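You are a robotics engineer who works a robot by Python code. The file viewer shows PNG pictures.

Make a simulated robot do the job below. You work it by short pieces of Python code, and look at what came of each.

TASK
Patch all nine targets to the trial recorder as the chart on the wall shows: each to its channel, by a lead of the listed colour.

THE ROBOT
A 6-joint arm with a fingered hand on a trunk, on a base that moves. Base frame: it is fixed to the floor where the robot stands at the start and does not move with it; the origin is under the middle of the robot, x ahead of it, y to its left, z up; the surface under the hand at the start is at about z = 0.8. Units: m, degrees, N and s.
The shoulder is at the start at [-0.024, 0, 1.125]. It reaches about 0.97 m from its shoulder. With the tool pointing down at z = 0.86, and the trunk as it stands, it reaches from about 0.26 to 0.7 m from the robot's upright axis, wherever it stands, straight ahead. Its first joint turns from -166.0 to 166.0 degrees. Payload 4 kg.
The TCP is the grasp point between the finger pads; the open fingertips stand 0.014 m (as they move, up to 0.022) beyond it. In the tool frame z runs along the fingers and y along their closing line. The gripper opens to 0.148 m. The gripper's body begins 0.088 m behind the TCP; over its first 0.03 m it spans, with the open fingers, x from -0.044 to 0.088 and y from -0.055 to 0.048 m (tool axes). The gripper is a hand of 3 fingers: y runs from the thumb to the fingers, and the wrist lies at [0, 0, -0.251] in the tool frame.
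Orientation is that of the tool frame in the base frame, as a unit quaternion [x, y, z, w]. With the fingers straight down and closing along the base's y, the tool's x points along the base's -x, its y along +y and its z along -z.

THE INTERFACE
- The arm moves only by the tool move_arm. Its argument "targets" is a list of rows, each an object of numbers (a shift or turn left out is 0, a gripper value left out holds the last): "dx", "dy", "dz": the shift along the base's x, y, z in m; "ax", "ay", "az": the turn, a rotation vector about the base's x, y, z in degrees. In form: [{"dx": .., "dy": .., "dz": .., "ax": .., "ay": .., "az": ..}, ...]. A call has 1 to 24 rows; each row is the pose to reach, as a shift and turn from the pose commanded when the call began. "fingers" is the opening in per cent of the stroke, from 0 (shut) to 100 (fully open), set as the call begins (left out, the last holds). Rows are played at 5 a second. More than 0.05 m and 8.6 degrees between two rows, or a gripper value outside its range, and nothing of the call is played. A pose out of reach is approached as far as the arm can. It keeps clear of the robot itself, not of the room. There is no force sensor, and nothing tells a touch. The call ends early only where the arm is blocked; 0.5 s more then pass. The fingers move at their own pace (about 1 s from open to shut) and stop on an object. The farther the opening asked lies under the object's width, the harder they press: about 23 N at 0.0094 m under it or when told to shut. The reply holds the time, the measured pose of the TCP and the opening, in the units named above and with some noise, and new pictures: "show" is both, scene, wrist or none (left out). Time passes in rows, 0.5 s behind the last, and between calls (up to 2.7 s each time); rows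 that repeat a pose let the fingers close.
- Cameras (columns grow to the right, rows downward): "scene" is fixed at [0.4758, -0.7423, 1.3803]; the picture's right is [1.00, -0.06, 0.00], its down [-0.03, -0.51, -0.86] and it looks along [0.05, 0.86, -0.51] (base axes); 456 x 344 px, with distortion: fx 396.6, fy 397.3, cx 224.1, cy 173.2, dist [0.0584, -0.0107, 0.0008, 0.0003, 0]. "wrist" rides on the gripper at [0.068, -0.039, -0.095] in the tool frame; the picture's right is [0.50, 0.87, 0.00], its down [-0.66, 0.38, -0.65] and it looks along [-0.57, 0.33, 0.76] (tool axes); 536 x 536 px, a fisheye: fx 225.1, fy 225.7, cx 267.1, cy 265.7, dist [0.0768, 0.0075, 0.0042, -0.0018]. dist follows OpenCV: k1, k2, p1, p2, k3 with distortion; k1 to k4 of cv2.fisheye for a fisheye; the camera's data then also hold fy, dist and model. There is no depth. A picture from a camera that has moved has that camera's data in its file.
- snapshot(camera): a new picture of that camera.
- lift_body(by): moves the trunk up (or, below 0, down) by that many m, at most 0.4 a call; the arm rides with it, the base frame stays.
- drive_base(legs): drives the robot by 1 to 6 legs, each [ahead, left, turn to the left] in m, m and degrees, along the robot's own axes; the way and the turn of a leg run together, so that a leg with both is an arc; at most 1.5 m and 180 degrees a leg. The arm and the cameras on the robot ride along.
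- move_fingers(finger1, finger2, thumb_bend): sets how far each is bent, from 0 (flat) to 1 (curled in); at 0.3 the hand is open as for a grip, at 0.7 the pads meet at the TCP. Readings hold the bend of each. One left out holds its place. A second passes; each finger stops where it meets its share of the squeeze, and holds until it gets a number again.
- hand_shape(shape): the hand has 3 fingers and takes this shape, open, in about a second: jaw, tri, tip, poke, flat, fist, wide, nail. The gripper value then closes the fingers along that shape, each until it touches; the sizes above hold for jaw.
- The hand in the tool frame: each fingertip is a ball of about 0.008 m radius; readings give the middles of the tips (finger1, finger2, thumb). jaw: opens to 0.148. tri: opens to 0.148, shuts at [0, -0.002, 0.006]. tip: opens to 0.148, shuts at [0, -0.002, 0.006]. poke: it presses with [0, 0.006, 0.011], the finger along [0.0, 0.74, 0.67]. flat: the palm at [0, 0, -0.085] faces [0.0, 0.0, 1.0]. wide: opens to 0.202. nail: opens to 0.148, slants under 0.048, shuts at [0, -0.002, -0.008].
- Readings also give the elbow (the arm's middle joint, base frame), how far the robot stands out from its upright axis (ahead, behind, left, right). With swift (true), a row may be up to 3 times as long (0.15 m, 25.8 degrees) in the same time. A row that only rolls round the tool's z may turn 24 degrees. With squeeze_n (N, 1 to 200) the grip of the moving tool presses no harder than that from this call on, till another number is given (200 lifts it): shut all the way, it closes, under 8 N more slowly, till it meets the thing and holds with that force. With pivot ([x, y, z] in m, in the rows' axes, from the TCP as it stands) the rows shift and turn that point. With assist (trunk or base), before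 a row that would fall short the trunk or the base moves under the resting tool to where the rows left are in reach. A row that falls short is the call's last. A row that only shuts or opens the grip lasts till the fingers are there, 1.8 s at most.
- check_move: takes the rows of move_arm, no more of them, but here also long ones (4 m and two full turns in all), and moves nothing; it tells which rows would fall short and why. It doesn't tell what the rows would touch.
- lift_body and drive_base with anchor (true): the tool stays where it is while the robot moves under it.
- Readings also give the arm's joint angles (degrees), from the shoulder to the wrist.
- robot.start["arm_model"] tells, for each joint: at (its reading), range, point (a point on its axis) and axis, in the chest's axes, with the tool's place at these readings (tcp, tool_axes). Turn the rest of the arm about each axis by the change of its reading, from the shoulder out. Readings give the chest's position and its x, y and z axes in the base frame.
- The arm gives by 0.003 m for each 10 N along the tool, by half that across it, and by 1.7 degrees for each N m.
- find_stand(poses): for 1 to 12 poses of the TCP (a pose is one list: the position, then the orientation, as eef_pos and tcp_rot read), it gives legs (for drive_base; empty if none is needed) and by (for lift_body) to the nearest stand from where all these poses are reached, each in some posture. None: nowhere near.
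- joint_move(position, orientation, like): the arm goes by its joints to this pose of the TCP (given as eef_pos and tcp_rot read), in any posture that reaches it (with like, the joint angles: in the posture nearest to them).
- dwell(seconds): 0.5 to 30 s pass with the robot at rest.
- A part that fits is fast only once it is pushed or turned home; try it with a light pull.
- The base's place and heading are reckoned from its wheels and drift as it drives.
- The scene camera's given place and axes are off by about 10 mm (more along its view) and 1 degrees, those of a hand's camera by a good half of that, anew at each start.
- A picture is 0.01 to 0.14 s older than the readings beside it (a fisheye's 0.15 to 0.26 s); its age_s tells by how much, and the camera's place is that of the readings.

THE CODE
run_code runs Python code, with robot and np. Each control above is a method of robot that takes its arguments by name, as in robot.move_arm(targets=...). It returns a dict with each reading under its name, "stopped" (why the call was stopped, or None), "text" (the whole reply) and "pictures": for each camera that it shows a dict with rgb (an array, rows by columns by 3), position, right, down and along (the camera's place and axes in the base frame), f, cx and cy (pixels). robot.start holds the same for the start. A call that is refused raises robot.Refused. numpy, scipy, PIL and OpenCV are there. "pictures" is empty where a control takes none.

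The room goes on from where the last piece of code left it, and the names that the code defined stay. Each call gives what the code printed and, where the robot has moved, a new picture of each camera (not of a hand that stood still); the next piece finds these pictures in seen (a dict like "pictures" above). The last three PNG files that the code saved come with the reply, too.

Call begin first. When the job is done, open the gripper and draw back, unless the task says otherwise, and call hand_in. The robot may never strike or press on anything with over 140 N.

Request:
begin()

```text
The code runs in /workdir/runs/start0.
clock: 0.0
eef_pos: [0.3433, 0.0427, 1.0889]
tcp_rot: [0.001, 1.0, 0.0, 0.0]
width: 0.1478
shape: jaw
bend: [0.3, 0.3, 0.3]
fingertips: [[0.0708, 0.041, 0.0058], [-0.071, 0.0411, 0.0063], [0.0002, -0.0824, 0.0058]]
joint angles: [-7.3, -4.1, 0.0, 119.9, -1.1, 56.7, -82.2]
elbow: [0.0372, 0.0033, 1.498]
trunk travel left (down, up): [-0.275, 0.042]
robot x, y, heading: [0.0001, -0.0007, -0.1]
stands out: [0.426, 0.278, 0.338, 0.26]
chest position: [-0.0543, -0.0003, 1.1299]
chest axes: [[0.9912, 0.0, -0.1322], [0.0, 1.0, 0.0], [0.1322, 0.0, 0.9912]]
at 0 s; pictures: scene, wrist
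```

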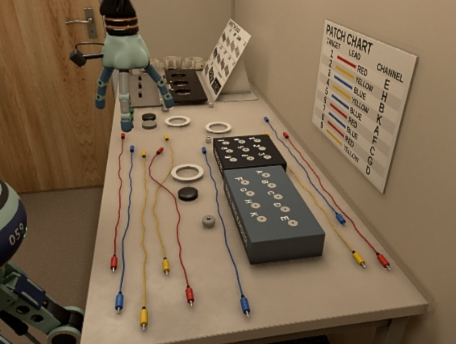

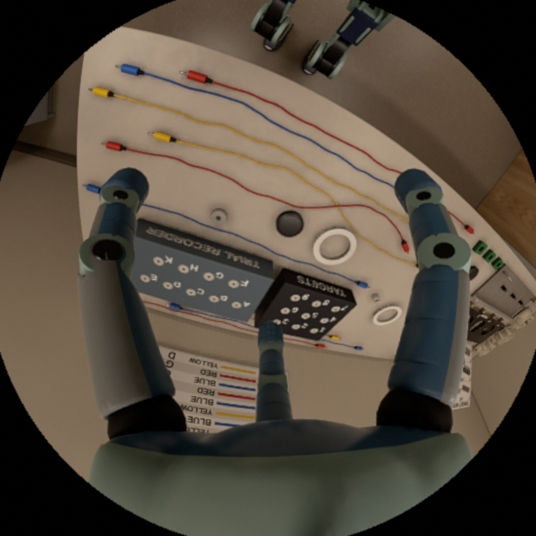

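```python
import numpy as np, cv2, os
from PIL import Image
print(os.getcwd(), os.listdir('.'))
s=robot.start
for k,v in s.items():
    if k!='pictures': print(k, v)
for c,p in s['pictures'].items():
    print(c,{k:(v if k!='rgb' else v.shape) for k,v in p.items()})
def up(img,k=3,name='a.png',box=None):
    if box is not None:
        img=img[box[1]:box[3],box[0]:box[2]]
    im=cv2.resize(np.ascontiguousarray(img),None,fx=k,fy=k,interpolation=cv2.INTER_CUBIC)
    Image.fromarray(im).save(name)
up(s['pictures']['scene']['rgb'],3,'a.png')
up(s['pictures']['wrist']['rgb'],2.5,'b.png')
up(s['pictures']['scene']['rgb'],6,'c.png',(300,10,430,200))
```

```text
/workdir/runs/start0 ['now.json', '.link', '.new', '.mark', '.shown', 'printed.txt', 'pics']
stopped None
text clock: 0.0
eef_pos: [0.3433, 0.0427, 1.0889]
tcp_rot: [0.001, 1.0, 0.0, 0.0]
width: 0.1478
shape: jaw
bend: [0.3, 0.3, 0.3]
fingertips: [[0.0708, 0.041, 0.0058], [-0.071, 0.0411, 0.0063], [0.0002, -0.0824, 0.0058]]
joint angles: [-7.3, -4.1, 0.0, 119.9, -1.1, 56.7, -82.2]
elbow: [0.0372, 0.0033, 1.498]
trunk travel left (down, up): [-0.275, 0.042]
robot x, y, heading: [0.0001, -0.0007, -0.1]
stands out: [0.426, 0.278, 0.338, 0.26]
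chest position: [-0.0543, -0.0003, 1.1299]
chest axes: [[0.9912, 0.0, -0.1322], [0.0, 1.0, 0.0], [0.1322, 0.0, 0.9912]]
clock 0.0
eef_pos [0.3433, 0.0427, 1.0889]
tcp_rot [0.001, 1.0, 0.0, 0.0]
width 0.1478
shape jaw
bend [0.3, 0.3, 0.3]
fingertips [[0.0708, 0.041, 0.0058], [-0.071, 0.0411, 0.0063], [0.0002, -0.0824, 0.0058]]
joint angles [-7.3, -4.1, 0.0, 119.9, -1.1, 56.7, -82.2]
elbow [0.0372, 0.0033, 1.498]
trunk travel left (down, up) [-0.275, 0.042]
robot x, y, heading [0.0001, -0.0007, -0.1]
stands out [0.426, 0.278, 0.338, 0.26]
chest position [-0.0543, -0.0003, 1.1299]
chest axes [[0.9912, 0.0, -0.1322], [0.0, 1.0, 0.0], [0.1322, 0.0, 0.9912]]
arm_model {'at': [-7.26, -4.14, 0.0, 119.95, -1.15, 56.66, -82.17], 'range': [[-164.0, 164.0], [-84.0, 118.0], [0.0, 0.0], [2.0, 147.0], [-164.0, 164.0], [-115.0, 115.0], [-172.0, 172.0]], 'point': [[0.03, 0.0, -0.1675], [0.03, 0.0, 0.0], [0.022, -0.001, 0.112], [0.0408, 0.0014, 0.3762], [0.156, 0.016, 0.3622], [0.3659, 0.0428, 0.2599], [0.3751, 0.0428, 0.1905]], 'axis': [[0.0, 0.0, -1.0], [-0.1263, 0.992, 0.0], [0.0, 0.0, 0.0], [-0.1263, 0.992, 0.0], [0.893, 0.1137, -0.4354], [-0.1349, 0.9907, -0.018], [0.1321, 0.0, -0.9912]], 'slides': [False, False, False, False, False, False, False], 'tcp': [0.399, 0.0428, 0.0114], 'tool_axes': [[-0.9912, 0.0001, -0.1321], [0.0001, 1.0, 0.0], [0.1321, 0.0, -0.9912]]}
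scene {'position': array([ 0.4758, -0.7423,  1.3803]), 'right': array([ 0.9983, -0.0581,  0.    ]), 'down': array([-0.0295, -0.5062, -0.8619]), 'along': array([ 0.0501,  0.8605, -0.507 ]), 'f': 396.6, 'cx': 224.1, 'cy': 173.2, 'fy': 397.3, 'dist': array([ 0.0584, -0.0107,  0.0008,  0.0003,  0.    ]), 'model': 'radial', 'age_s': 0.064, 'rgb': (344, 456, 3)}
wrist {'position': array([0.274 , 0.0042, 1.1812]), 'right': array([-4.995e-01,  8.664e-01,  4.000e-04]), 'down': array([0.6555, 0.3776, 0.6542]), 'along': array([ 0.5665,  0.327 , -0.7564]), 'f': 225.1, 'cx': 267.1, 'cy': 265.7, 'fy': 225.7, 'dist': array([ 0.0768,  0.0075,  0.0042, -0.0018]), 'model': 'fisheye', 'age_s': 0.161, 'rgb': (536, 536, 3)}
at 0 s; pictures: a.png, b.png, c.png
```

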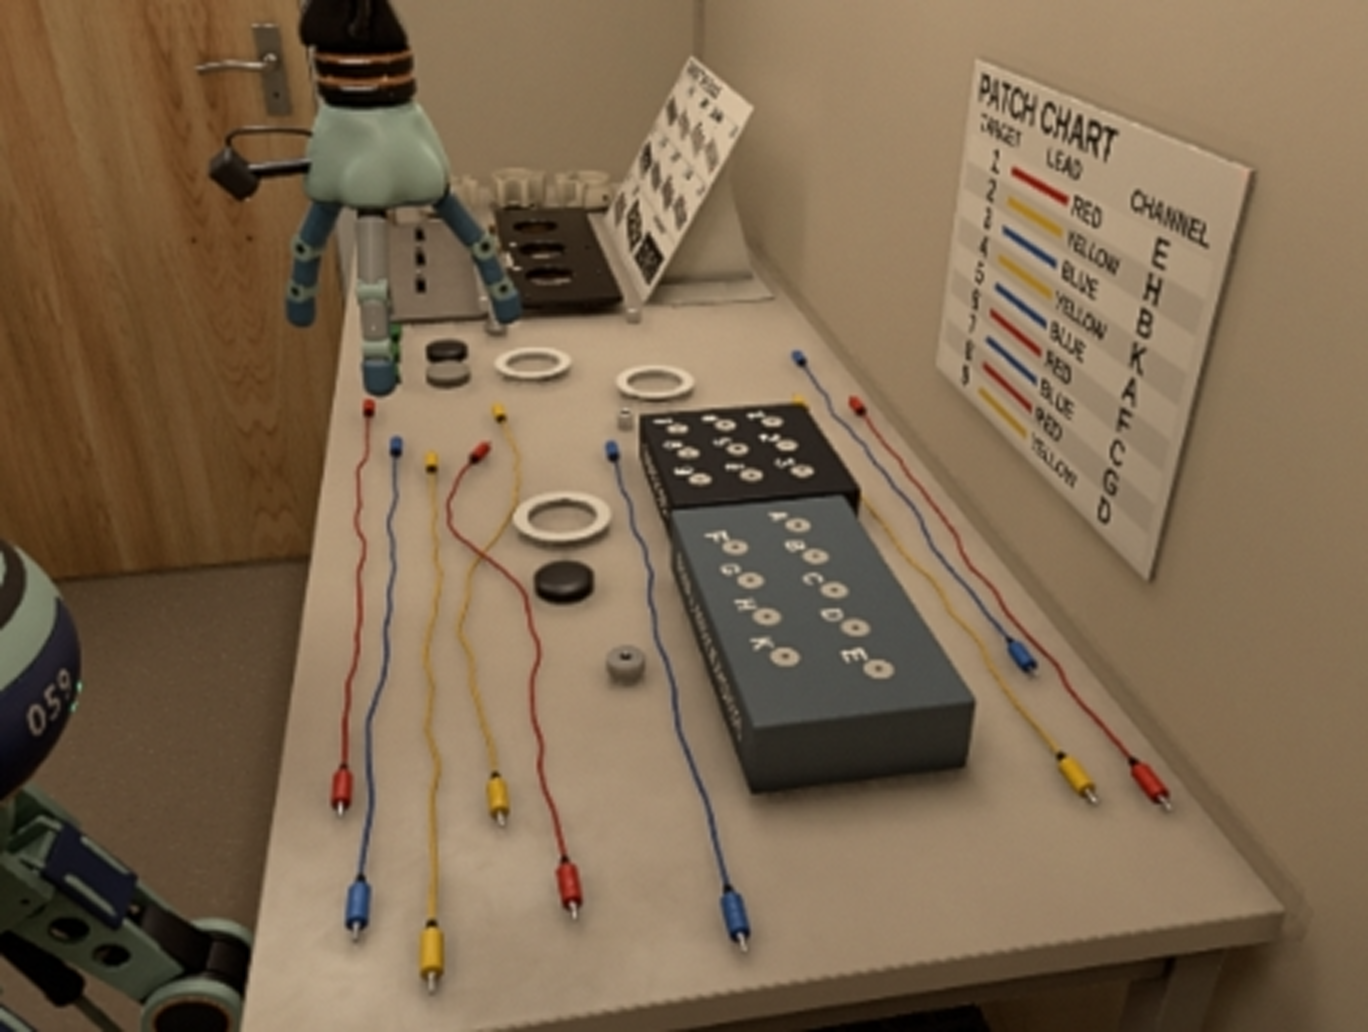

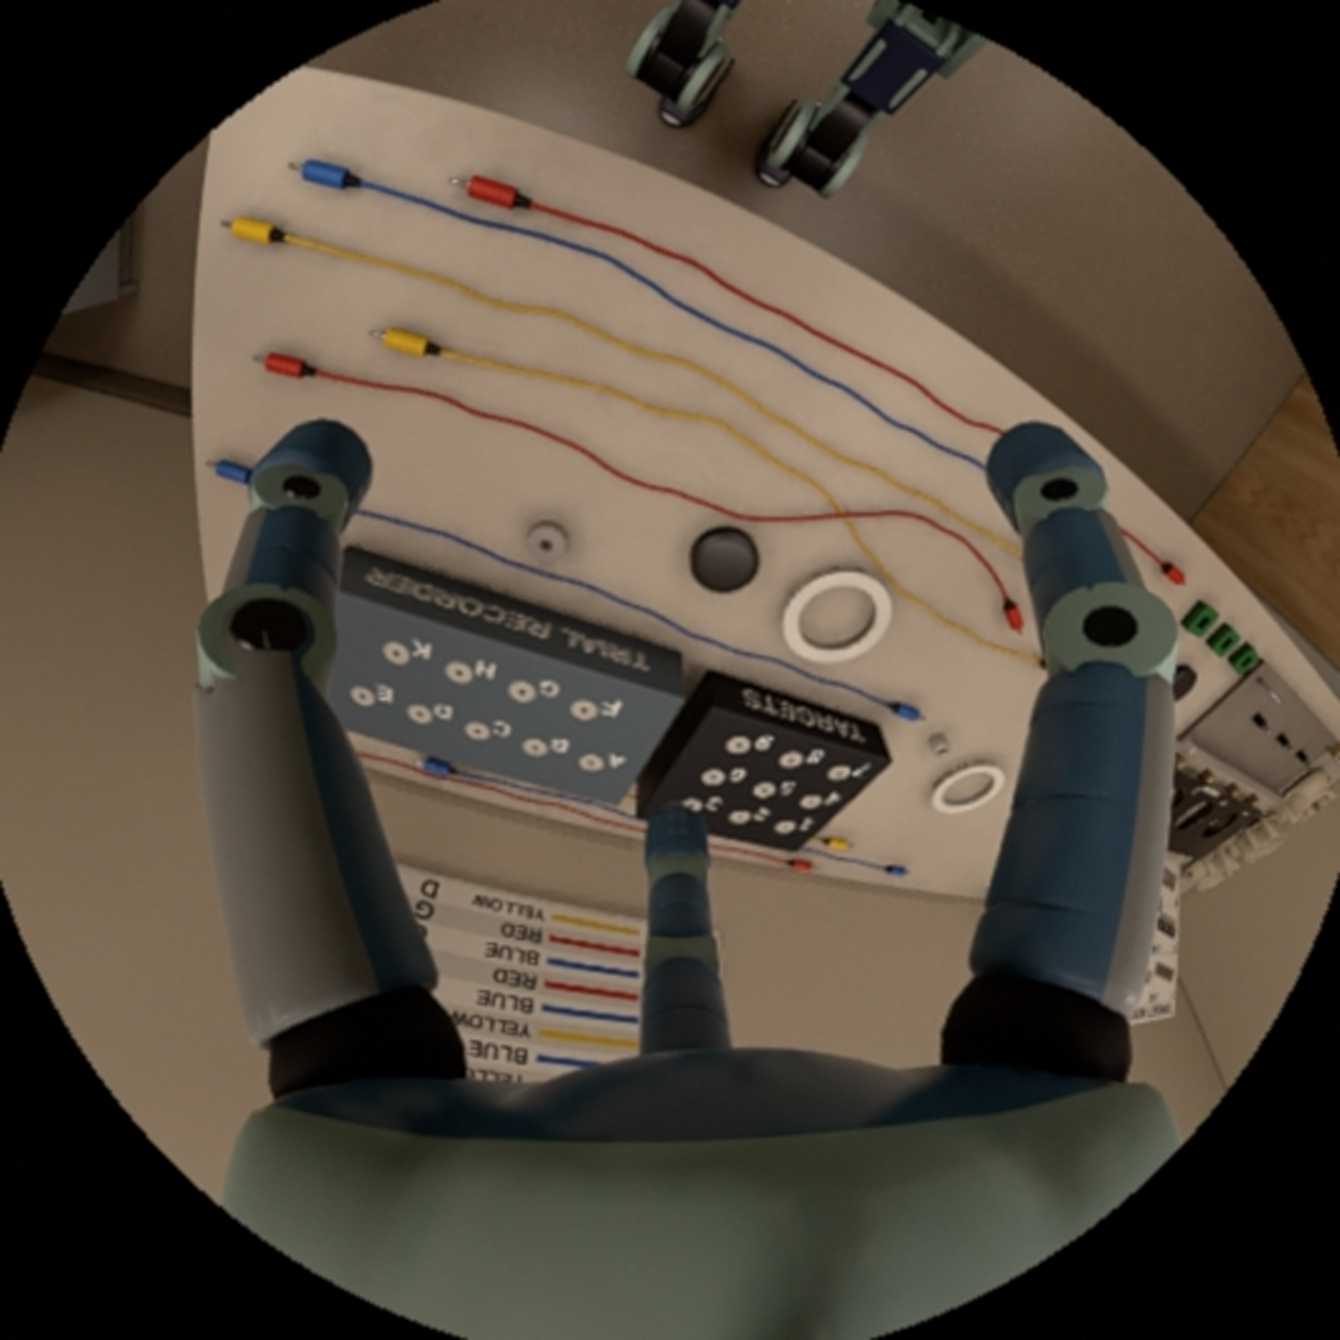

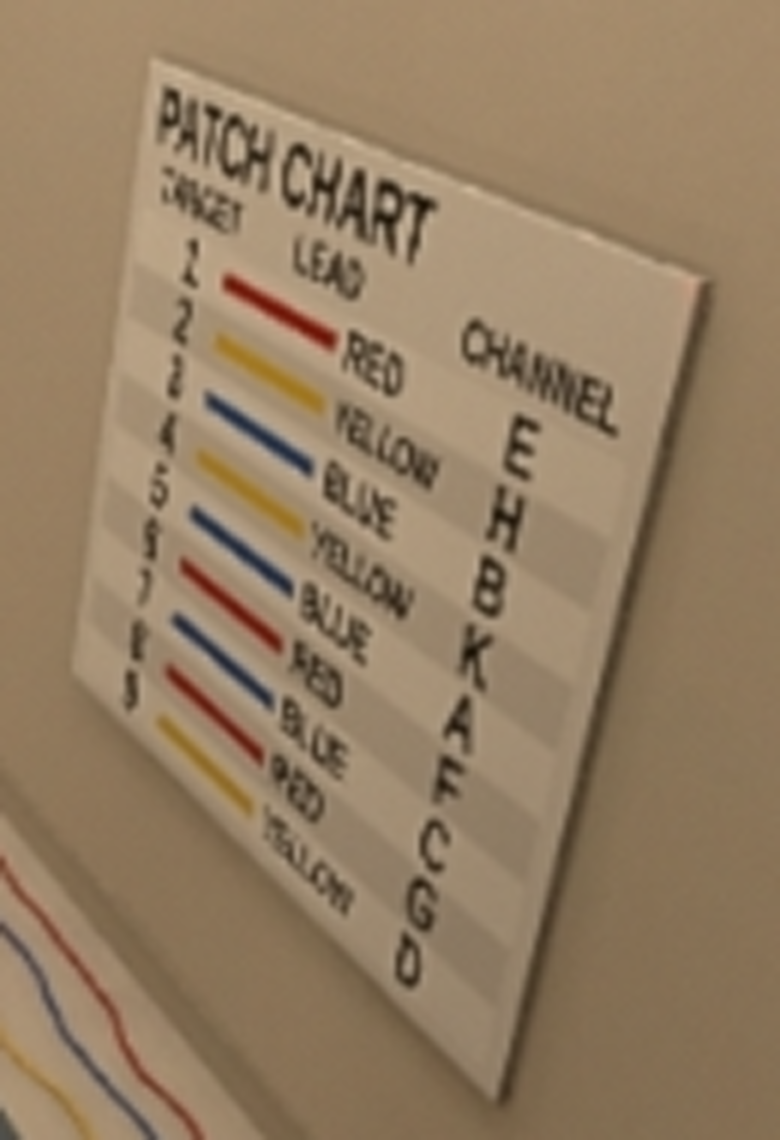

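```python
import time
from scipy.spatial.transform import Rotation as Rot
from scipy.optimize import least_squares
np.set_printoptions(precision=4,suppress=True,linewidth=150)
def camR(p): return np.array([p['right'],p['down'],p['along']]).T
def Kof(p): return np.array([[p['f'],0,p['cx']],[0,p['fy'],p['cy']],[0,0,1.]])
def proj_cam(p,X):
    X=np.atleast_2d(X)
    if p['model']=='fisheye':
        r=np.hypot(X[:,0],X[:,1])+1e-12; th=np.arctan2(r,X[:,2]); k=p['dist']
        td=th*(1+k[0]*th**2+k[1]*th**4+k[2]*th**6+k[3]*th**8)
        return np.c_[p['f']*td*X[:,0]/r+p['cx'],p['fy']*td*X[:,1]/r+p['cy']]
    x=X[:,0]/X[:,2]; y=X[:,1]/X[:,2]; k=p['dist']; r2=x*x+y*y
    s=1+k[0]*r2+k[1]*r2**2+k[4]*r2**3
    xd=x*s+2*k[2]*x*y+k[3]*(r2+2*x*x); yd=y*s+k[2]*(r2+2*y*y)+2*k[3]*x*y
    return np.c_[p['f']*xd+p['cx'],p['fy']*yd+p['cy']]
def proj(p,X): return proj_cam(p,(np.atleast_2d(X)-p['position'])@camR(p))
def ray_cam(p,uv):
    uv=np.atleast_2d(np.array(uv,float))
    if p['model']=='fisheye':
        x=(uv[:,0]-p['cx'])/p['f']; y=(uv[:,1]-p['cy'])/p['fy']; td=np.hypot(x,y)+1e-12; th=td.copy(); k=p['dist']
        for i in range(12):
            f=th*(1+k[0]*th**2+k[1]*th**4+k[2]*th**6+k[3]*th**8)-td
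            th-=f/(1+3*k[0]*th**2+5*k[1]*th**4+7*k[2]*th**6+9*k[3]*th**8)
        return np.c_[np.sin(th)*x/td,np.sin(th)*y/td,np.cos(th)]
    n=cv2.undistortPoints(uv.reshape(-1,1,2),Kof(p),p['dist']).reshape(-1,2)
    d=np.c_[n,np.ones(len(n))]; return d/np.linalg.norm(d,axis=1)[:,None]
def ray(p,uv): return ray_cam(p,uv)@camR(p).T
def onz(p,uv,z):
    d=ray(p,uv); return p['position']+d*((z-p['position'][2])/d[:,2])[:,None]
def tri(obs):
    A=np.zeros((3,3)); b=np.zeros(3)
    for p,uv in obs:
        d=ray(p,uv)[0]; M=np.eye(3)-np.outer(d,d); A+=M; b+=M@p['position']
    X=np.linalg.solve(A,b)
    return X,[np.round(proj(p,X)[0]-np.array(uv),1) for p,uv in obs]
S0=s['pictures']['scene']; W0=s['pictures']['wrist']
def f3(u,v): return ((u+.5)/3-.5,(v+.5)/3-.5)
def f25(u,v): return ((u+.5)/2.5-.5,(v+.5)/2.5-.5)
pairs={'K':((785,657),(397,652)),'F':((735,547),(584,709)),'A':((797,524),(591,762)),'E':((878,669),(362,695)),'9':((700,479),(738,744)),'7':((677,428),(838,773)),'1':((772,421),(785,826)),
'r1':((342,788),(492,191)),'b1':((357,903),(324,173)),'y1':((431,950),(252,231)),'y2':((498,796),(406,342)),'r2':((568,884),(285,365)),'b2':((735,915),(233,472)),'b2L':((612,451),(906,712)),'b3L':((798,358),(896,870)),'r3L':((857,405),(801,864)),'r1L':((369,408),(1174,574))}
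for k,(a,b) in pairs.items(): print(k,*tri([(S0,f3(*a)),(W0,f25(*b))]))
print(onz(S0,[f3(*a) for a in [(1280,912),(245,1000),(345,320),(750,270),(1076,775),(1150,782),(1022,655)]],0.8))
```

```text
K [ 0.6013 -0.0501  0.8601] [array([ 1.8, -2.1]), array([ 0. , -3.1])]
F [0.5805 0.1028 0.8611] [array([ 1.5, -2.1]), array([-0. , -3.3])]
A [0.6367 0.1346 0.8628] [array([ 1.3, -2.1]), array([-0.1, -2.9])]
E [ 0.6649 -0.0693  0.8615] [array([ 1.7, -2.3]), array([ 0. , -2.8])]
9 [0.5616 0.2401 0.8523] [array([ 1.2, -2. ]), array([-0.1, -3. ])]
7 [0.5462 0.344  0.8559] [array([ 1.1, -2.1]), array([-0.3, -3. ])]
1 [0.6439 0.3578 0.854 ] [array([ 0.9, -2. ]), array([-0.3, -2.5])]
r1 [ 0.2876 -0.1064  0.7996] [array([ 2.5, -0.5]), array([ 0.5, -3.4])]
b1 [ 0.316  -0.2119  0.8024] [array([ 2.7, -0.6]), array([ 0.2, -3.2])]
y1 [ 0.366  -0.2512  0.804 ] [array([ 2.8, -0.9]), array([ 0. , -3.1])]
y2 [ 0.3961 -0.1225  0.8022] [array([ 2.5, -1.1]), array([ 0.3, -3.3])]
r2 [ 0.4456 -0.2043  0.8033] [array([ 2.6, -1.4]), array([ 0.1, -3.1])]
b2 [ 0.5475 -0.2348  0.8044] [array([ 2.4, -1.8]), array([ 0. , -2.8])]
b2L [0.4811 0.3929 0.8072] [array([ 1.5, -2.1]), array([-0.1, -3.3])]
b3L [0.7121 0.6231 0.8118] [array([ 0.6, -1.9]), array([-0.4, -2. ])]
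r3L [0.7597 0.4864 0.8092] [array([ 0.7, -1.9]), array([-0.3, -2. ])]
r1L [0.2064 0.5328 0.7963] [array([ 2.5, -1.2]), array([ 1.3, -3.6])]
[[ 0.875  -0.2475  0.8   ]
 [ 0.26   -0.2764  0.8   ]
 [ 0.1255  0.7958  0.8   ]
 [ 0.6901  0.9708  0.8   ]
 [ 0.7946 -0.1242  0.8   ]
 [ 0.843  -0.1334  0.8   ]
 [ 0.8004  0.0143  0.8   ]]
at 0 s; pictures: none, as the robot has not moved
```

```python
import pickle
class St: pass
G=St(); G.p=np.array(s['eef_pos']); G.R=Rot.from_quat(s['tcp_rot']).as_matrix(); G.last=s; G.log=[]
def meas(r=None):
    r=r or G.last
    return np.array(r['eef_pos']),Rot.from_quat(r['tcp_rot']).as_matrix()
def sync():
    G.p,G.R=meas()
def rows_to(wps,step=0.04,astep=7.5,p0=None,R0=None):
    p0=G.p if p0 is None else p0; R0=G.R if R0 is None else R0
    out=[]
    for p1,R1 in wps:
        p1=np.array(p1,float)
        rv=Rot.from_matrix(R1@R0.T).as_rotvec()
        n=max(1,int(np.ceil(max(np.linalg.norm(p1-p0)/step,np.degrees(np.linalg.norm(rv))/astep)-1e-9)))
        for i in range(1,n+1):
            out.append((p0+(p1-p0)*i/n,Rot.from_rotvec(rv*i/n).as_matrix()@R0))
        p0,R0=p1,R1
    return out
def mkrow(p,R):
    d=p-G.p; a=np.degrees(Rot.from_matrix(R@G.R.T).as_rotvec())
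    return dict(dx=float(d[0]),dy=float(d[1]),dz=float(d[2]),ax=float(a[0]),ay=float(a[1]),az=float(a[2]))
def play(poses,verbose=True,**kw):
    r=None
    while poses:
        ch=poses[:20]; poses=poses[20:]
        r=robot.move_arm(targets=[mkrow(*q) for q in ch],**kw); G.last=r
        kw.pop('fingers',None)
        G.p,G.R=ch[-1]
        pm,Rm=meas(r)
        if r['stopped']:
            print('STOPPED',r['stopped'],r['eef_pos']); sync(); return r
    return r
def go(p=None,R=None,step=0.04,astep=7.5,**kw):
    p=G.p if p is None else np.array(p,float); R=G.R if R is None else R
    return play(rows_to([(p,R)],step,astep),**kw)
def st():
    r=G.last; pm,Rm=meas()
    print('t',r['clock'],'pos',r['eef_pos'],'err mm',np.round((pm-G.p)*1e3,1),'deg',np.round(np.degrees(Rot.from_matrix(Rm@G.R.T).as_rotvec()),2),'w',r['width'],'bend',r['bend'],'q',r['joint angles'])
def snap(c='wrist'):
    r=robot.snapshot(camera=c); p=r['pictures'][c]
    if 'eef_pos' in r:
        G.last=r
    p['tcp'],p['Rt']=meas(); p['tips']=G.last['fingertips']
    return p
RD=np.diag([-1.,1,-1])
def Rz(a): return Rot.from_euler('z',a,degrees=True).as_matrix()
def Ry(a): return Rot.from_euler('y',a,degrees=True).as_matrix()
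def Rx(a): return Rot.from_euler('x',a,degrees=True).as_matrix()
r=go([0.45,-0.15,1.05],RD); st(); print(r['text'])
ims=[];imw=[]
for sh in ['jaw','tri','tip','nail']:
    G.last=robot.hand_shape(shape=sh)
    for f in [15,0]:
        r=go(fingers=f); print(sh,f,r['width'],r['bend'],r['fingertips'])
        if f==15:
            ims.append(snap('scene')['rgb']); imw.append(snap('wrist')['rgb'])
print(robot.snapshot(camera='scene')['text'])
up(np.hstack([i[0:200,130:290] for i in ims]),2.5,'a.png')
up(np.vstack([np.hstack(imw[:2]),np.hstack(imw[2:])]),1.2,'b.png')
```

```text
t 1.7 pos [0.4507, -0.1499, 1.0492] err mm [ 0.7  0.1 -0.8] deg [0.11 0.11 0.  ] w 0.1478 bend [0.3, 0.3, 0.3] q [18.6, 16.6, 0.0, 98.6, 3.0, 57.8, -110.1]
clock: 1.7
eef_pos: [0.4507, -0.1499, 1.0492]
tcp_rot: [0.0, 1.0, 0.001, -0.001]
width: 0.1478
shape: jaw
bend: [0.3, 0.3, 0.3]
fingertips: [[0.0708, 0.041, 0.0058], [-0.071, 0.0411, 0.0063], [0.0002, -0.0824, 0.0058]]
joint angles: [18.6, 16.6, 0.0, 98.6, 3.0, 57.8, -110.1]
elbow: [0.1552, -0.0488, 1.4523]
joints allow a turn about the tool's z of: [280.0, -60.0]
trunk travel left (down, up): [-0.275, 0.042]
robot x, y, heading: [0.0001, -0.0007, -0.1]
stands out: [0.532, 0.278, 0.338, 0.26]
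chest position: [-0.0543, -0.0003, 1.1299]
chest axes: [[0.9912, 0.0, -0.1322], [0.0, 1.0, 0.0], [0.1322, 0.0, 0.9912]]
jaw 15 0.0222 [0.68, 0.68, 0.64] [[0.012, 0.0071, 0.0035], [-0.0121, 0.0069, 0.0049], [0.0005, -0.0168, 0.0052]]
jaw 0 0.0 [0.7, 0.7, 0.7] [[0.0056, 0.0041, 0.0077], [-0.0052, 0.0025, 0.0077], [0.0008, -0.0064, 0.0061]]
tri 15 0.022 [0.68, 0.68, 0.63] [[0.0124, 0.0062, 0.0036], [-0.0126, 0.0065, 0.0038], [-0.0003, -0.0176, 0.0045]]
tri 0 0.0 [0.7, 0.7, 0.7] [[0.0058, 0.0035, 0.0063], [-0.0064, 0.0042, 0.0062], [-0.0003, -0.006, 0.0052]]
tip 15 0.0214 [0.65, 0.65, 0.64] [[0.0144, 0.0088, 0.0043], [-0.0145, 0.0086, 0.005], [0.0001, -0.0193, 0.0057]]
tip 0 0.0002 [0.71, 0.7, 0.7] [[0.0045, 0.0041, 0.0053], [-0.0061, 0.003, 0.0064], [-0.0004, -0.0064, 0.0054]]
nail 15 0.0235 [0.71, 0.71, 0.56] [[0.0164, 0.009, -0.0092], [-0.0145, 0.0094, -0.0084], [-0.0002, -0.021, -0.009]]
nail 0 0.0 [0.75, 0.75, 0.64] [[0.005, 0.0027, -0.0078], [-0.005, 0.0025, -0.0076], [-0.0004, -0.0069, -0.0075]]
taken
at 22 s; pictures: scene, wrist, a.png, b.png
```

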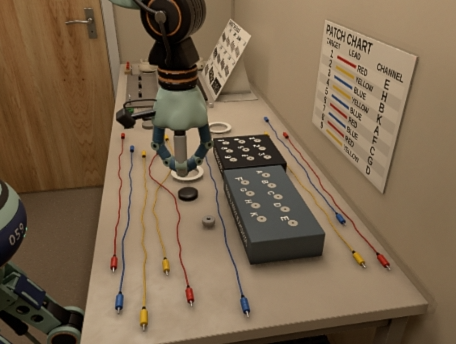

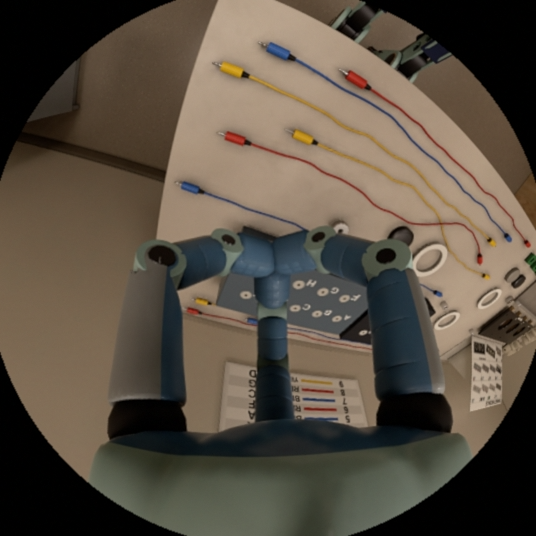

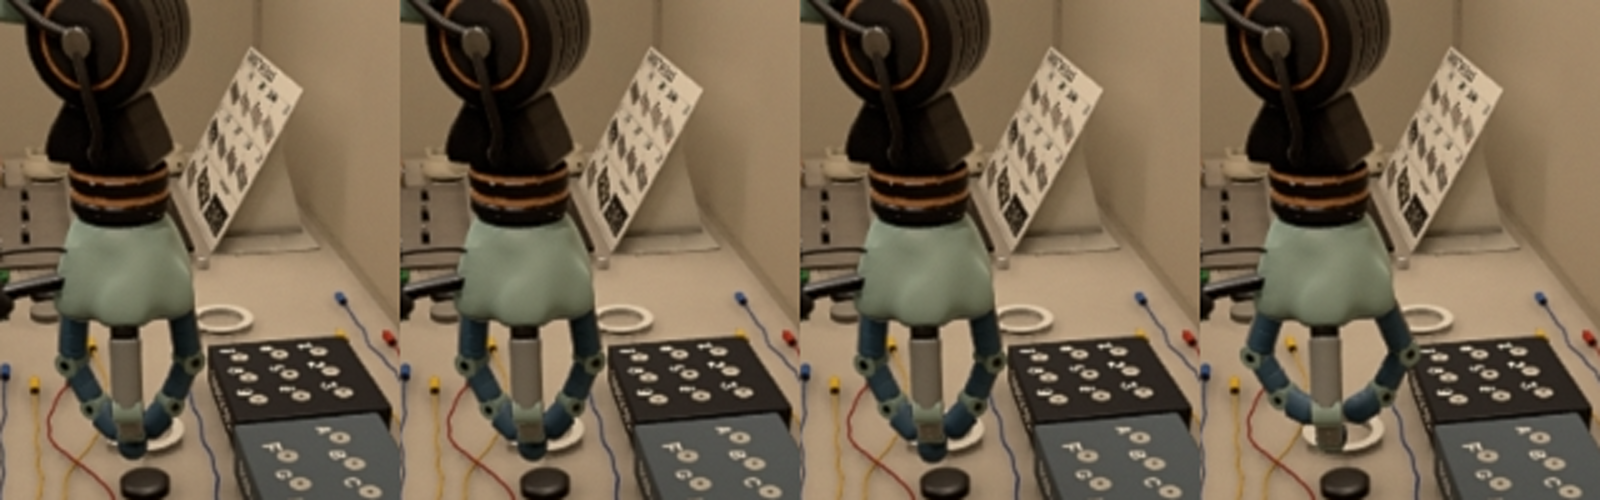

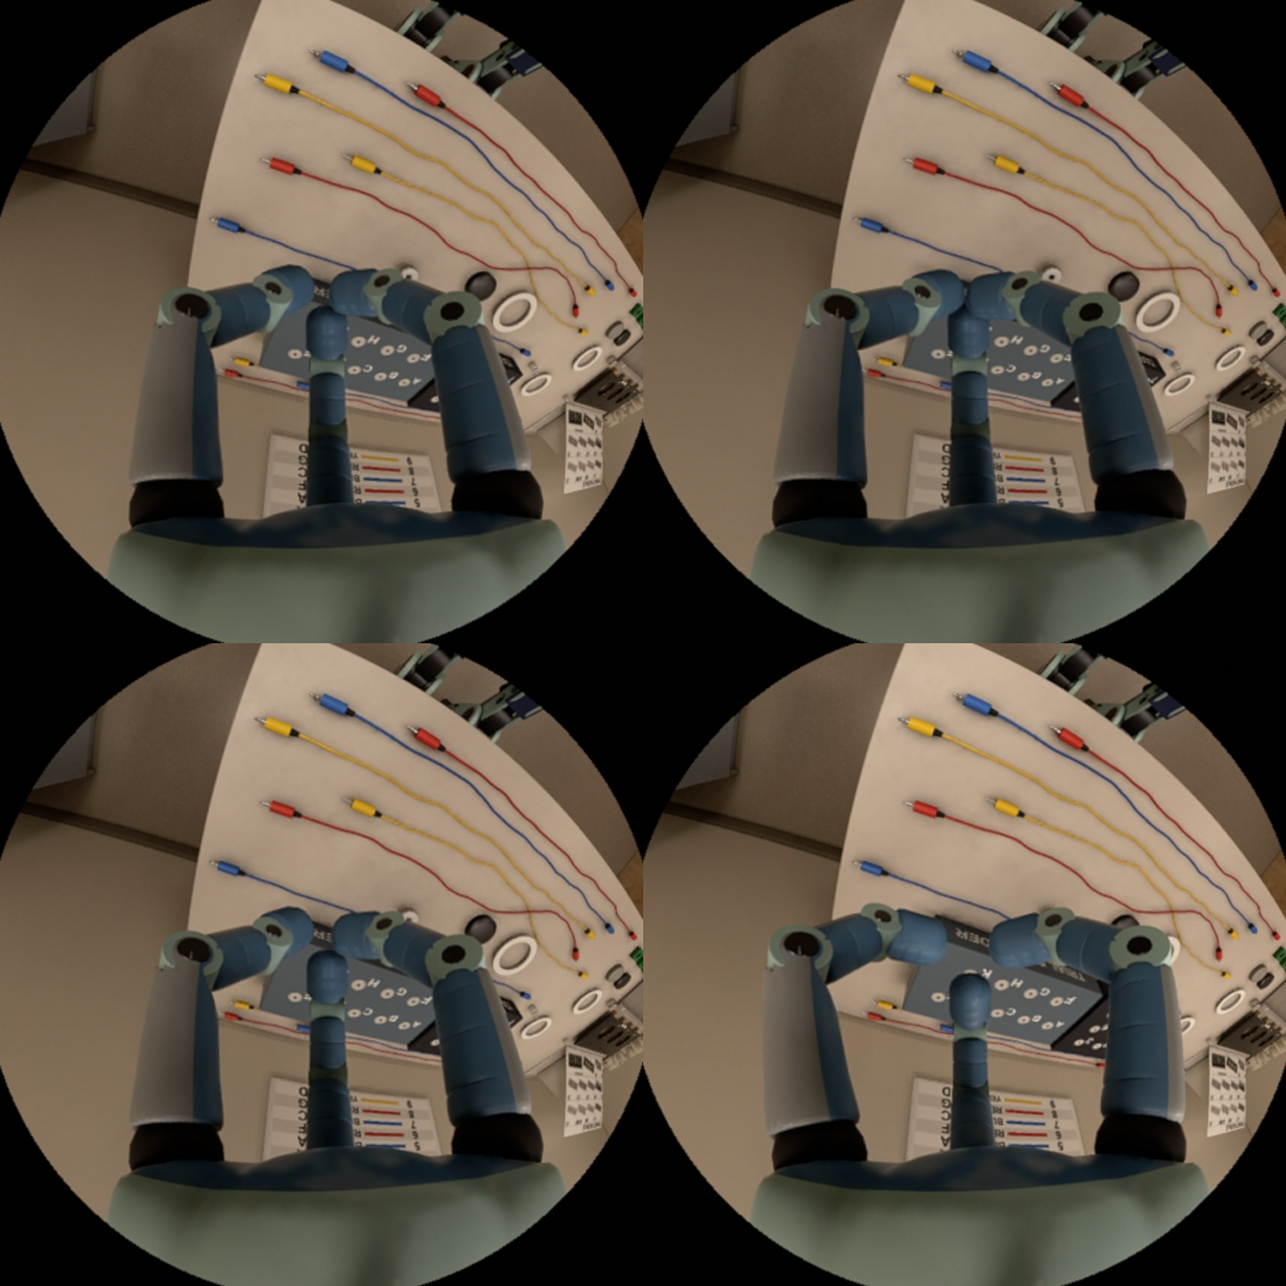

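```python
G.last=robot.hand_shape(shape='jaw'); go(fingers=100)
r=robot.snapshot(camera='wrist'); print(r.keys())
views=[]
def look(p,R,**kw):
    go(p,R,**kw); G.last=robot.dwell(seconds=0.5); v=snap('wrist'); v['cp']=G.p.copy(); v['cR']=G.R.copy(); views.append(v); st()
    print('   cam in tool',(v['position']-v['tcp'])@v['Rt'], (v['Rt'].T@camR(v)).T.ravel())
    return v
look([0.58,0.02,0.96],RD)
look([0.58,0.28,0.96],RD)
look([0.55,0.16,1.0],Rz(-30)@RD)
up(views[0]['rgb'],2,'a.png');up(views[1]['rgb'],2,'b.png');up(views[2]['rgb'],2,'c.png')
```

```text
dict_keys(['stopped', 'text', 'taken', 'pictures'])
t 25.4 pos [0.5794, 0.0194, 0.9591] err mm [-0.6 -0.6 -0.9] deg [ 0.11 -0.11  0.  ] w 0.148 bend [0.3, 0.3, 0.3] q [-1.9, 37.3, 0.0, 77.5, -0.3, 57.5, -87.9]
   cam in tool [ 0.0685 -0.0379 -0.0935] [ 0.4999  0.8661  0.0003 -0.6568  0.3793 -0.6517 -0.5645  0.3255  0.7585]
t 27.7 pos [0.5799, 0.2814, 0.9586] err mm [-0.1  1.4 -1.4] deg [0. 0. 0.] w 0.148 bend [0.3, 0.3, 0.3] q [-25.6, 49.1, 0.0, 56.0, -3.5, 68.0, -63.3]
   cam in tool [ 0.069  -0.0396 -0.0927] [ 0.5004  0.8658 -0.0006 -0.6555  0.3784 -0.6535 -0.5656  0.3274  0.7568]
t 29.4 pos [0.55, 0.1614, 0.9993] err mm [ 0.   1.4 -0.7] deg [ 0.08 -0.14  0.2 ] w 0.1471 bend [0.3, 0.3, 0.31] q [-16.2, 33.8, 0.0, 77.6, -2.3, 61.0, -43.0]
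   cam in tool [ 0.068  -0.0384 -0.093 ] [ 0.5004  0.8658 -0.0004 -0.6553  0.3784 -0.6537 -0.5659  0.3274  0.7567]
at 29 s; pictures: scene, wrist, a.png, b.png, c.png
```

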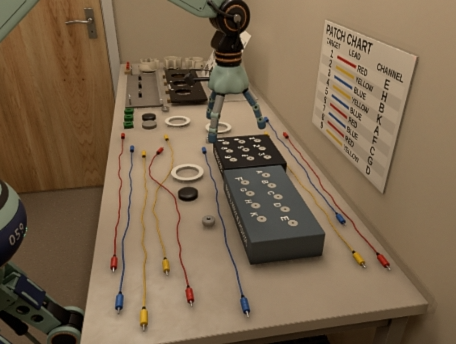

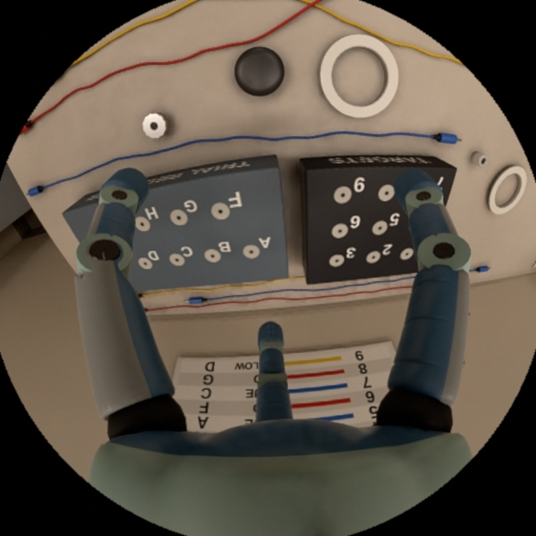

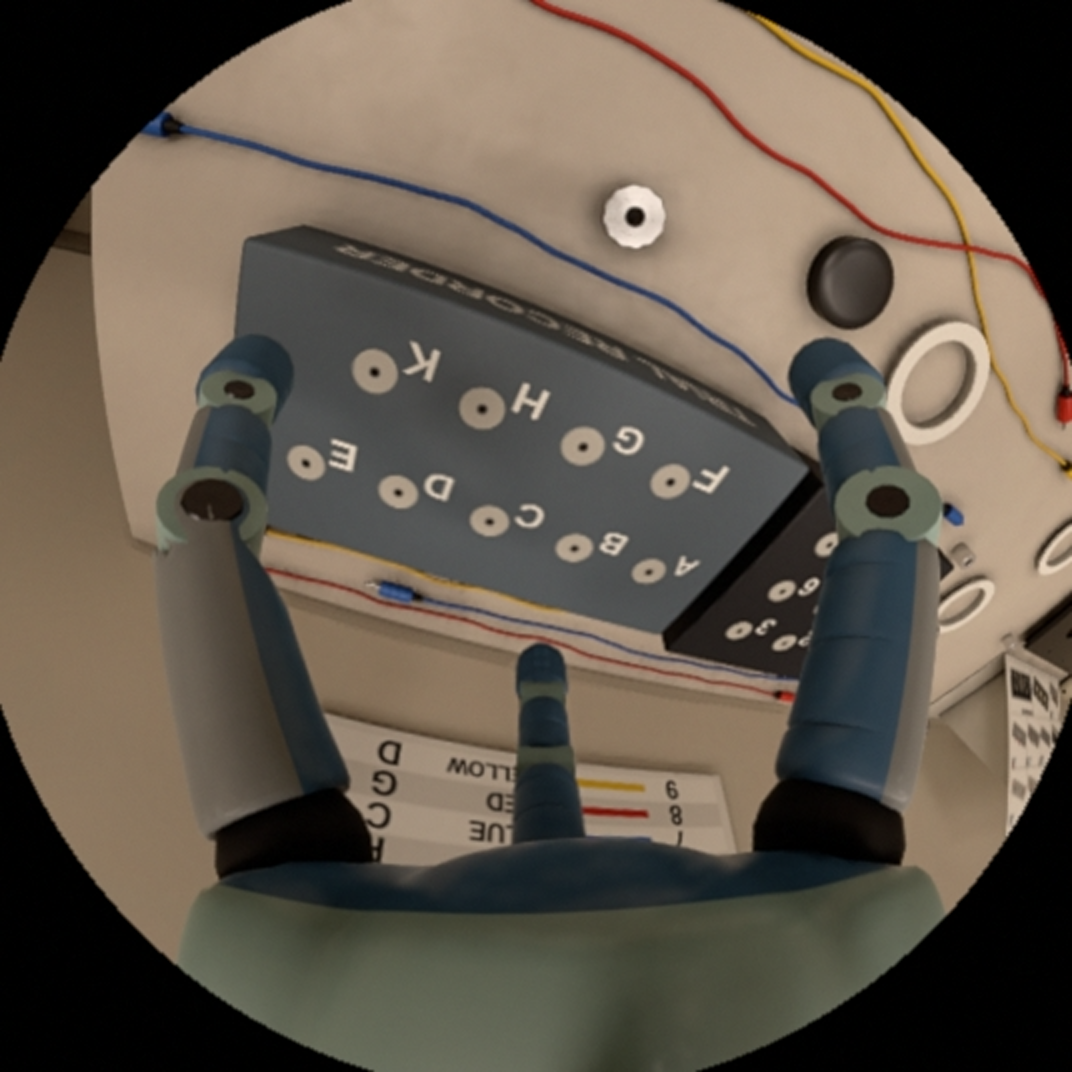

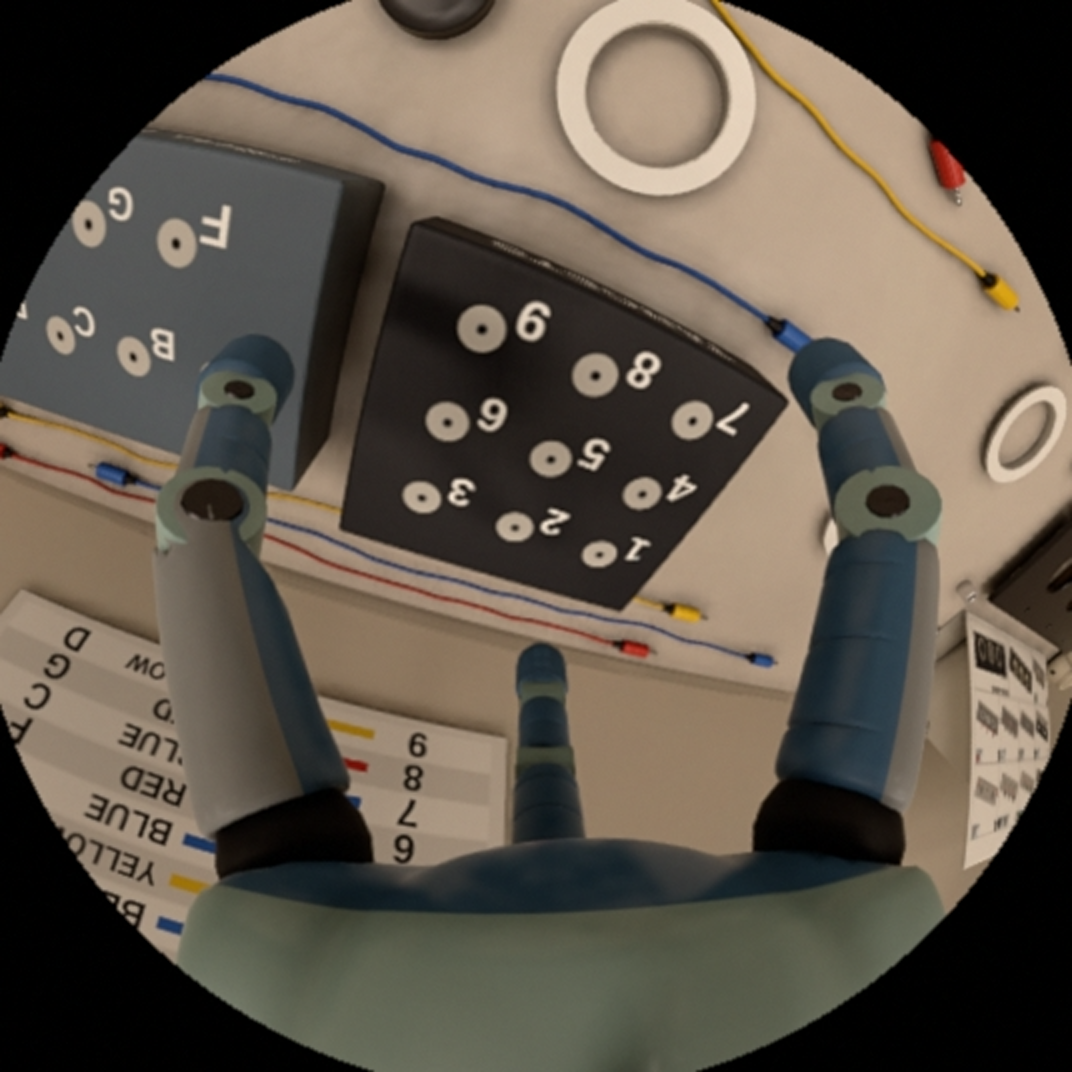

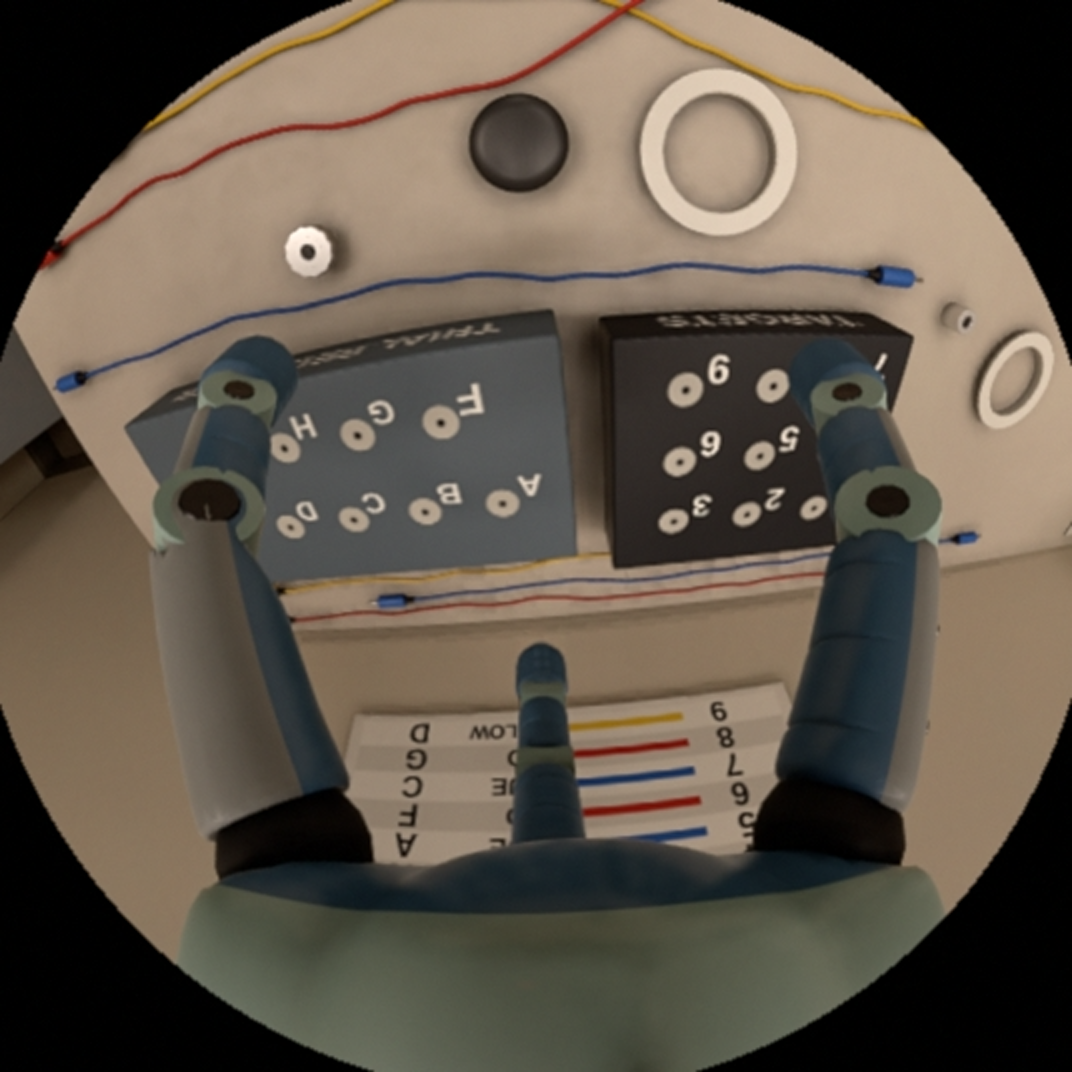

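```python
_look=look
def look(p,R,**kw):
    go(p,R,**kw); G.last=robot.dwell(seconds=0.5); v=snap('wrist'); v['cp']=G.p.copy(); v['cR']=G.R.copy(); views.append(v); st()
    return v
vc=look([0.58,0.14,1.10],Ry(-45)@Rz(-30)@RD)
look([0.60,0.12,0.98],Ry(-25)@Rz(-30)@RD)
look([0.58,0.05,0.95],Rz(-90)@RD)
look([0.58,0.26,0.95],Rz(-90)@RD)
look([0.58,0.2,0.98],Rx(25)@Rz(-150)@RD)
look([0.58,0.1,0.98],Rx(-25)@Rz(-150)@RD)
look([0.58,0.1,0.98],Rz(-200)@RD)
look([0.58,0.1,0.98],Rx(-30)@Rz(-90)@RD)
look([0.58,0.1,0.98],Rx(30)@Rz(0)@RD)
look([0.60,0.2,0.96],Rz(50)@RD)
look([0.60,0.0,0.93],Rz(40)@RD)
up(np.rot90(vc['rgb'],2),2,'a.png')
def grid(ims,n):
    ims=list(ims)
    while len(ims)%n: ims.append(np.zeros_like(ims[0]))
    return np.vstack([np.hstack(ims[i:i+n]) for i in range(0,len(ims),n)])
up(grid([v['rgb'] for v in views[4:]],4),0.75,'b.png')
```

```text
t 31.5 pos [0.5798, 0.1401, 1.0985] err mm [-0.2  0.1 -1.5] deg [ 0.07  0.2  -0.06] w 0.1471 bend [0.3, 0.3, 0.31] q [-19.2, 11.9, 0.0, 110.4, -65.9, 16.5, 17.0]
t 33.2 pos [0.5996, 0.1216, 0.9788] err mm [-0.4  1.6 -1.2] deg [ 0.09 -0.03  0.1 ] w 0.1471 bend [0.3, 0.3, 0.31] q [-13.5, 28.1, 0.0, 96.3, -17.4, 24.8, -32.6]
t 35.8 pos [0.5791, 0.0499, 0.9493] err mm [-0.9 -0.1 -0.7] deg [ 0.24 -0.08  0.49] w 0.1471 bend [0.3, 0.3, 0.31] q [-4.8, 38.4, 0.0, 77.4, -0.5, 56.5, 4.7]
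t 38.0 pos [0.5802, 0.2602, 0.9505] err mm [0.2 0.2 0.5] deg [ 0.   -0.16  0.24] w 0.1471 bend [0.3, 0.3, 0.31] q [-23.9, 47.8, 0.0, 59.9, -3.4, 65.3, 24.8]
t 40.6 pos [0.5786, 0.199, 0.9782] err mm [-1.4 -1.  -1.8] deg [ 0.03 -0.09 -0.1 ] w 0.1471 bend [0.3, 0.3, 0.31] q [-9.0, 38.9, 0.0, 75.4, 28.3, 57.4, 53.6]
t 43.0 pos [0.5794, 0.1001, 0.9797] err mm [-0.6  0.1 -0.3] deg [ 0.03 -0.12 -0.05] w 0.1471 bend [0.3, 0.3, 0.31] q [-19.3, 43.6, 0.0, 66.9, -27.3, 73.1, 90.1]
t 45.5 pos [0.58, 0.1006, 0.9796] err mm [ 0.   0.6 -0.4] deg [-0.15 -0.21  0.19] w 0.1471 bend [0.3, 0.3, 0.31] q [-9.8, 37.3, 0.0, 74.1, -1.7, 61.0, 120.3]
t 49.6 pos [0.5799, 0.1007, 0.9795] err mm [-0.1  0.7 -0.5] deg [ 0. -0. -0.] w 0.1471 bend [0.3, 0.3, 0.31] q [-20.9, 45.4, 0.0, 65.2, -31.5, 76.3, 32.4]
t 53.2 pos [0.5801, 0.1004, 0.9794] err mm [ 0.1  0.4 -0.6] deg [0.02 0.11 0.03] w 0.1471 bend [0.3, 0.3, 0.31] q [2.5, 38.6, 0.0, 77.6, 34.7, 62.5, -110.6]
t 55.8 pos [0.5992, 0.1997, 0.9582] err mm [-0.8 -0.3 -1.8] deg [-0.1   0.21 -0.05] w 0.1471 bend [0.3, 0.3, 0.31] q [-18.2, 46.7, 0.0, 60.1, -2.6, 66.3, -120.9]
t 57.9 pos [0.5995, -0.0006, 0.9284] err mm [-0.5 -0.6 -1.6] deg [-0.04  0.11  0.5 ] w 0.1471 bend [0.3, 0.3, 0.31] q [0.1, 42.7, 0.0, 72.4, 0.0, 57.4, -130.5]
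at 58 s; pictures: scene, wrist, a.png, b.png
```

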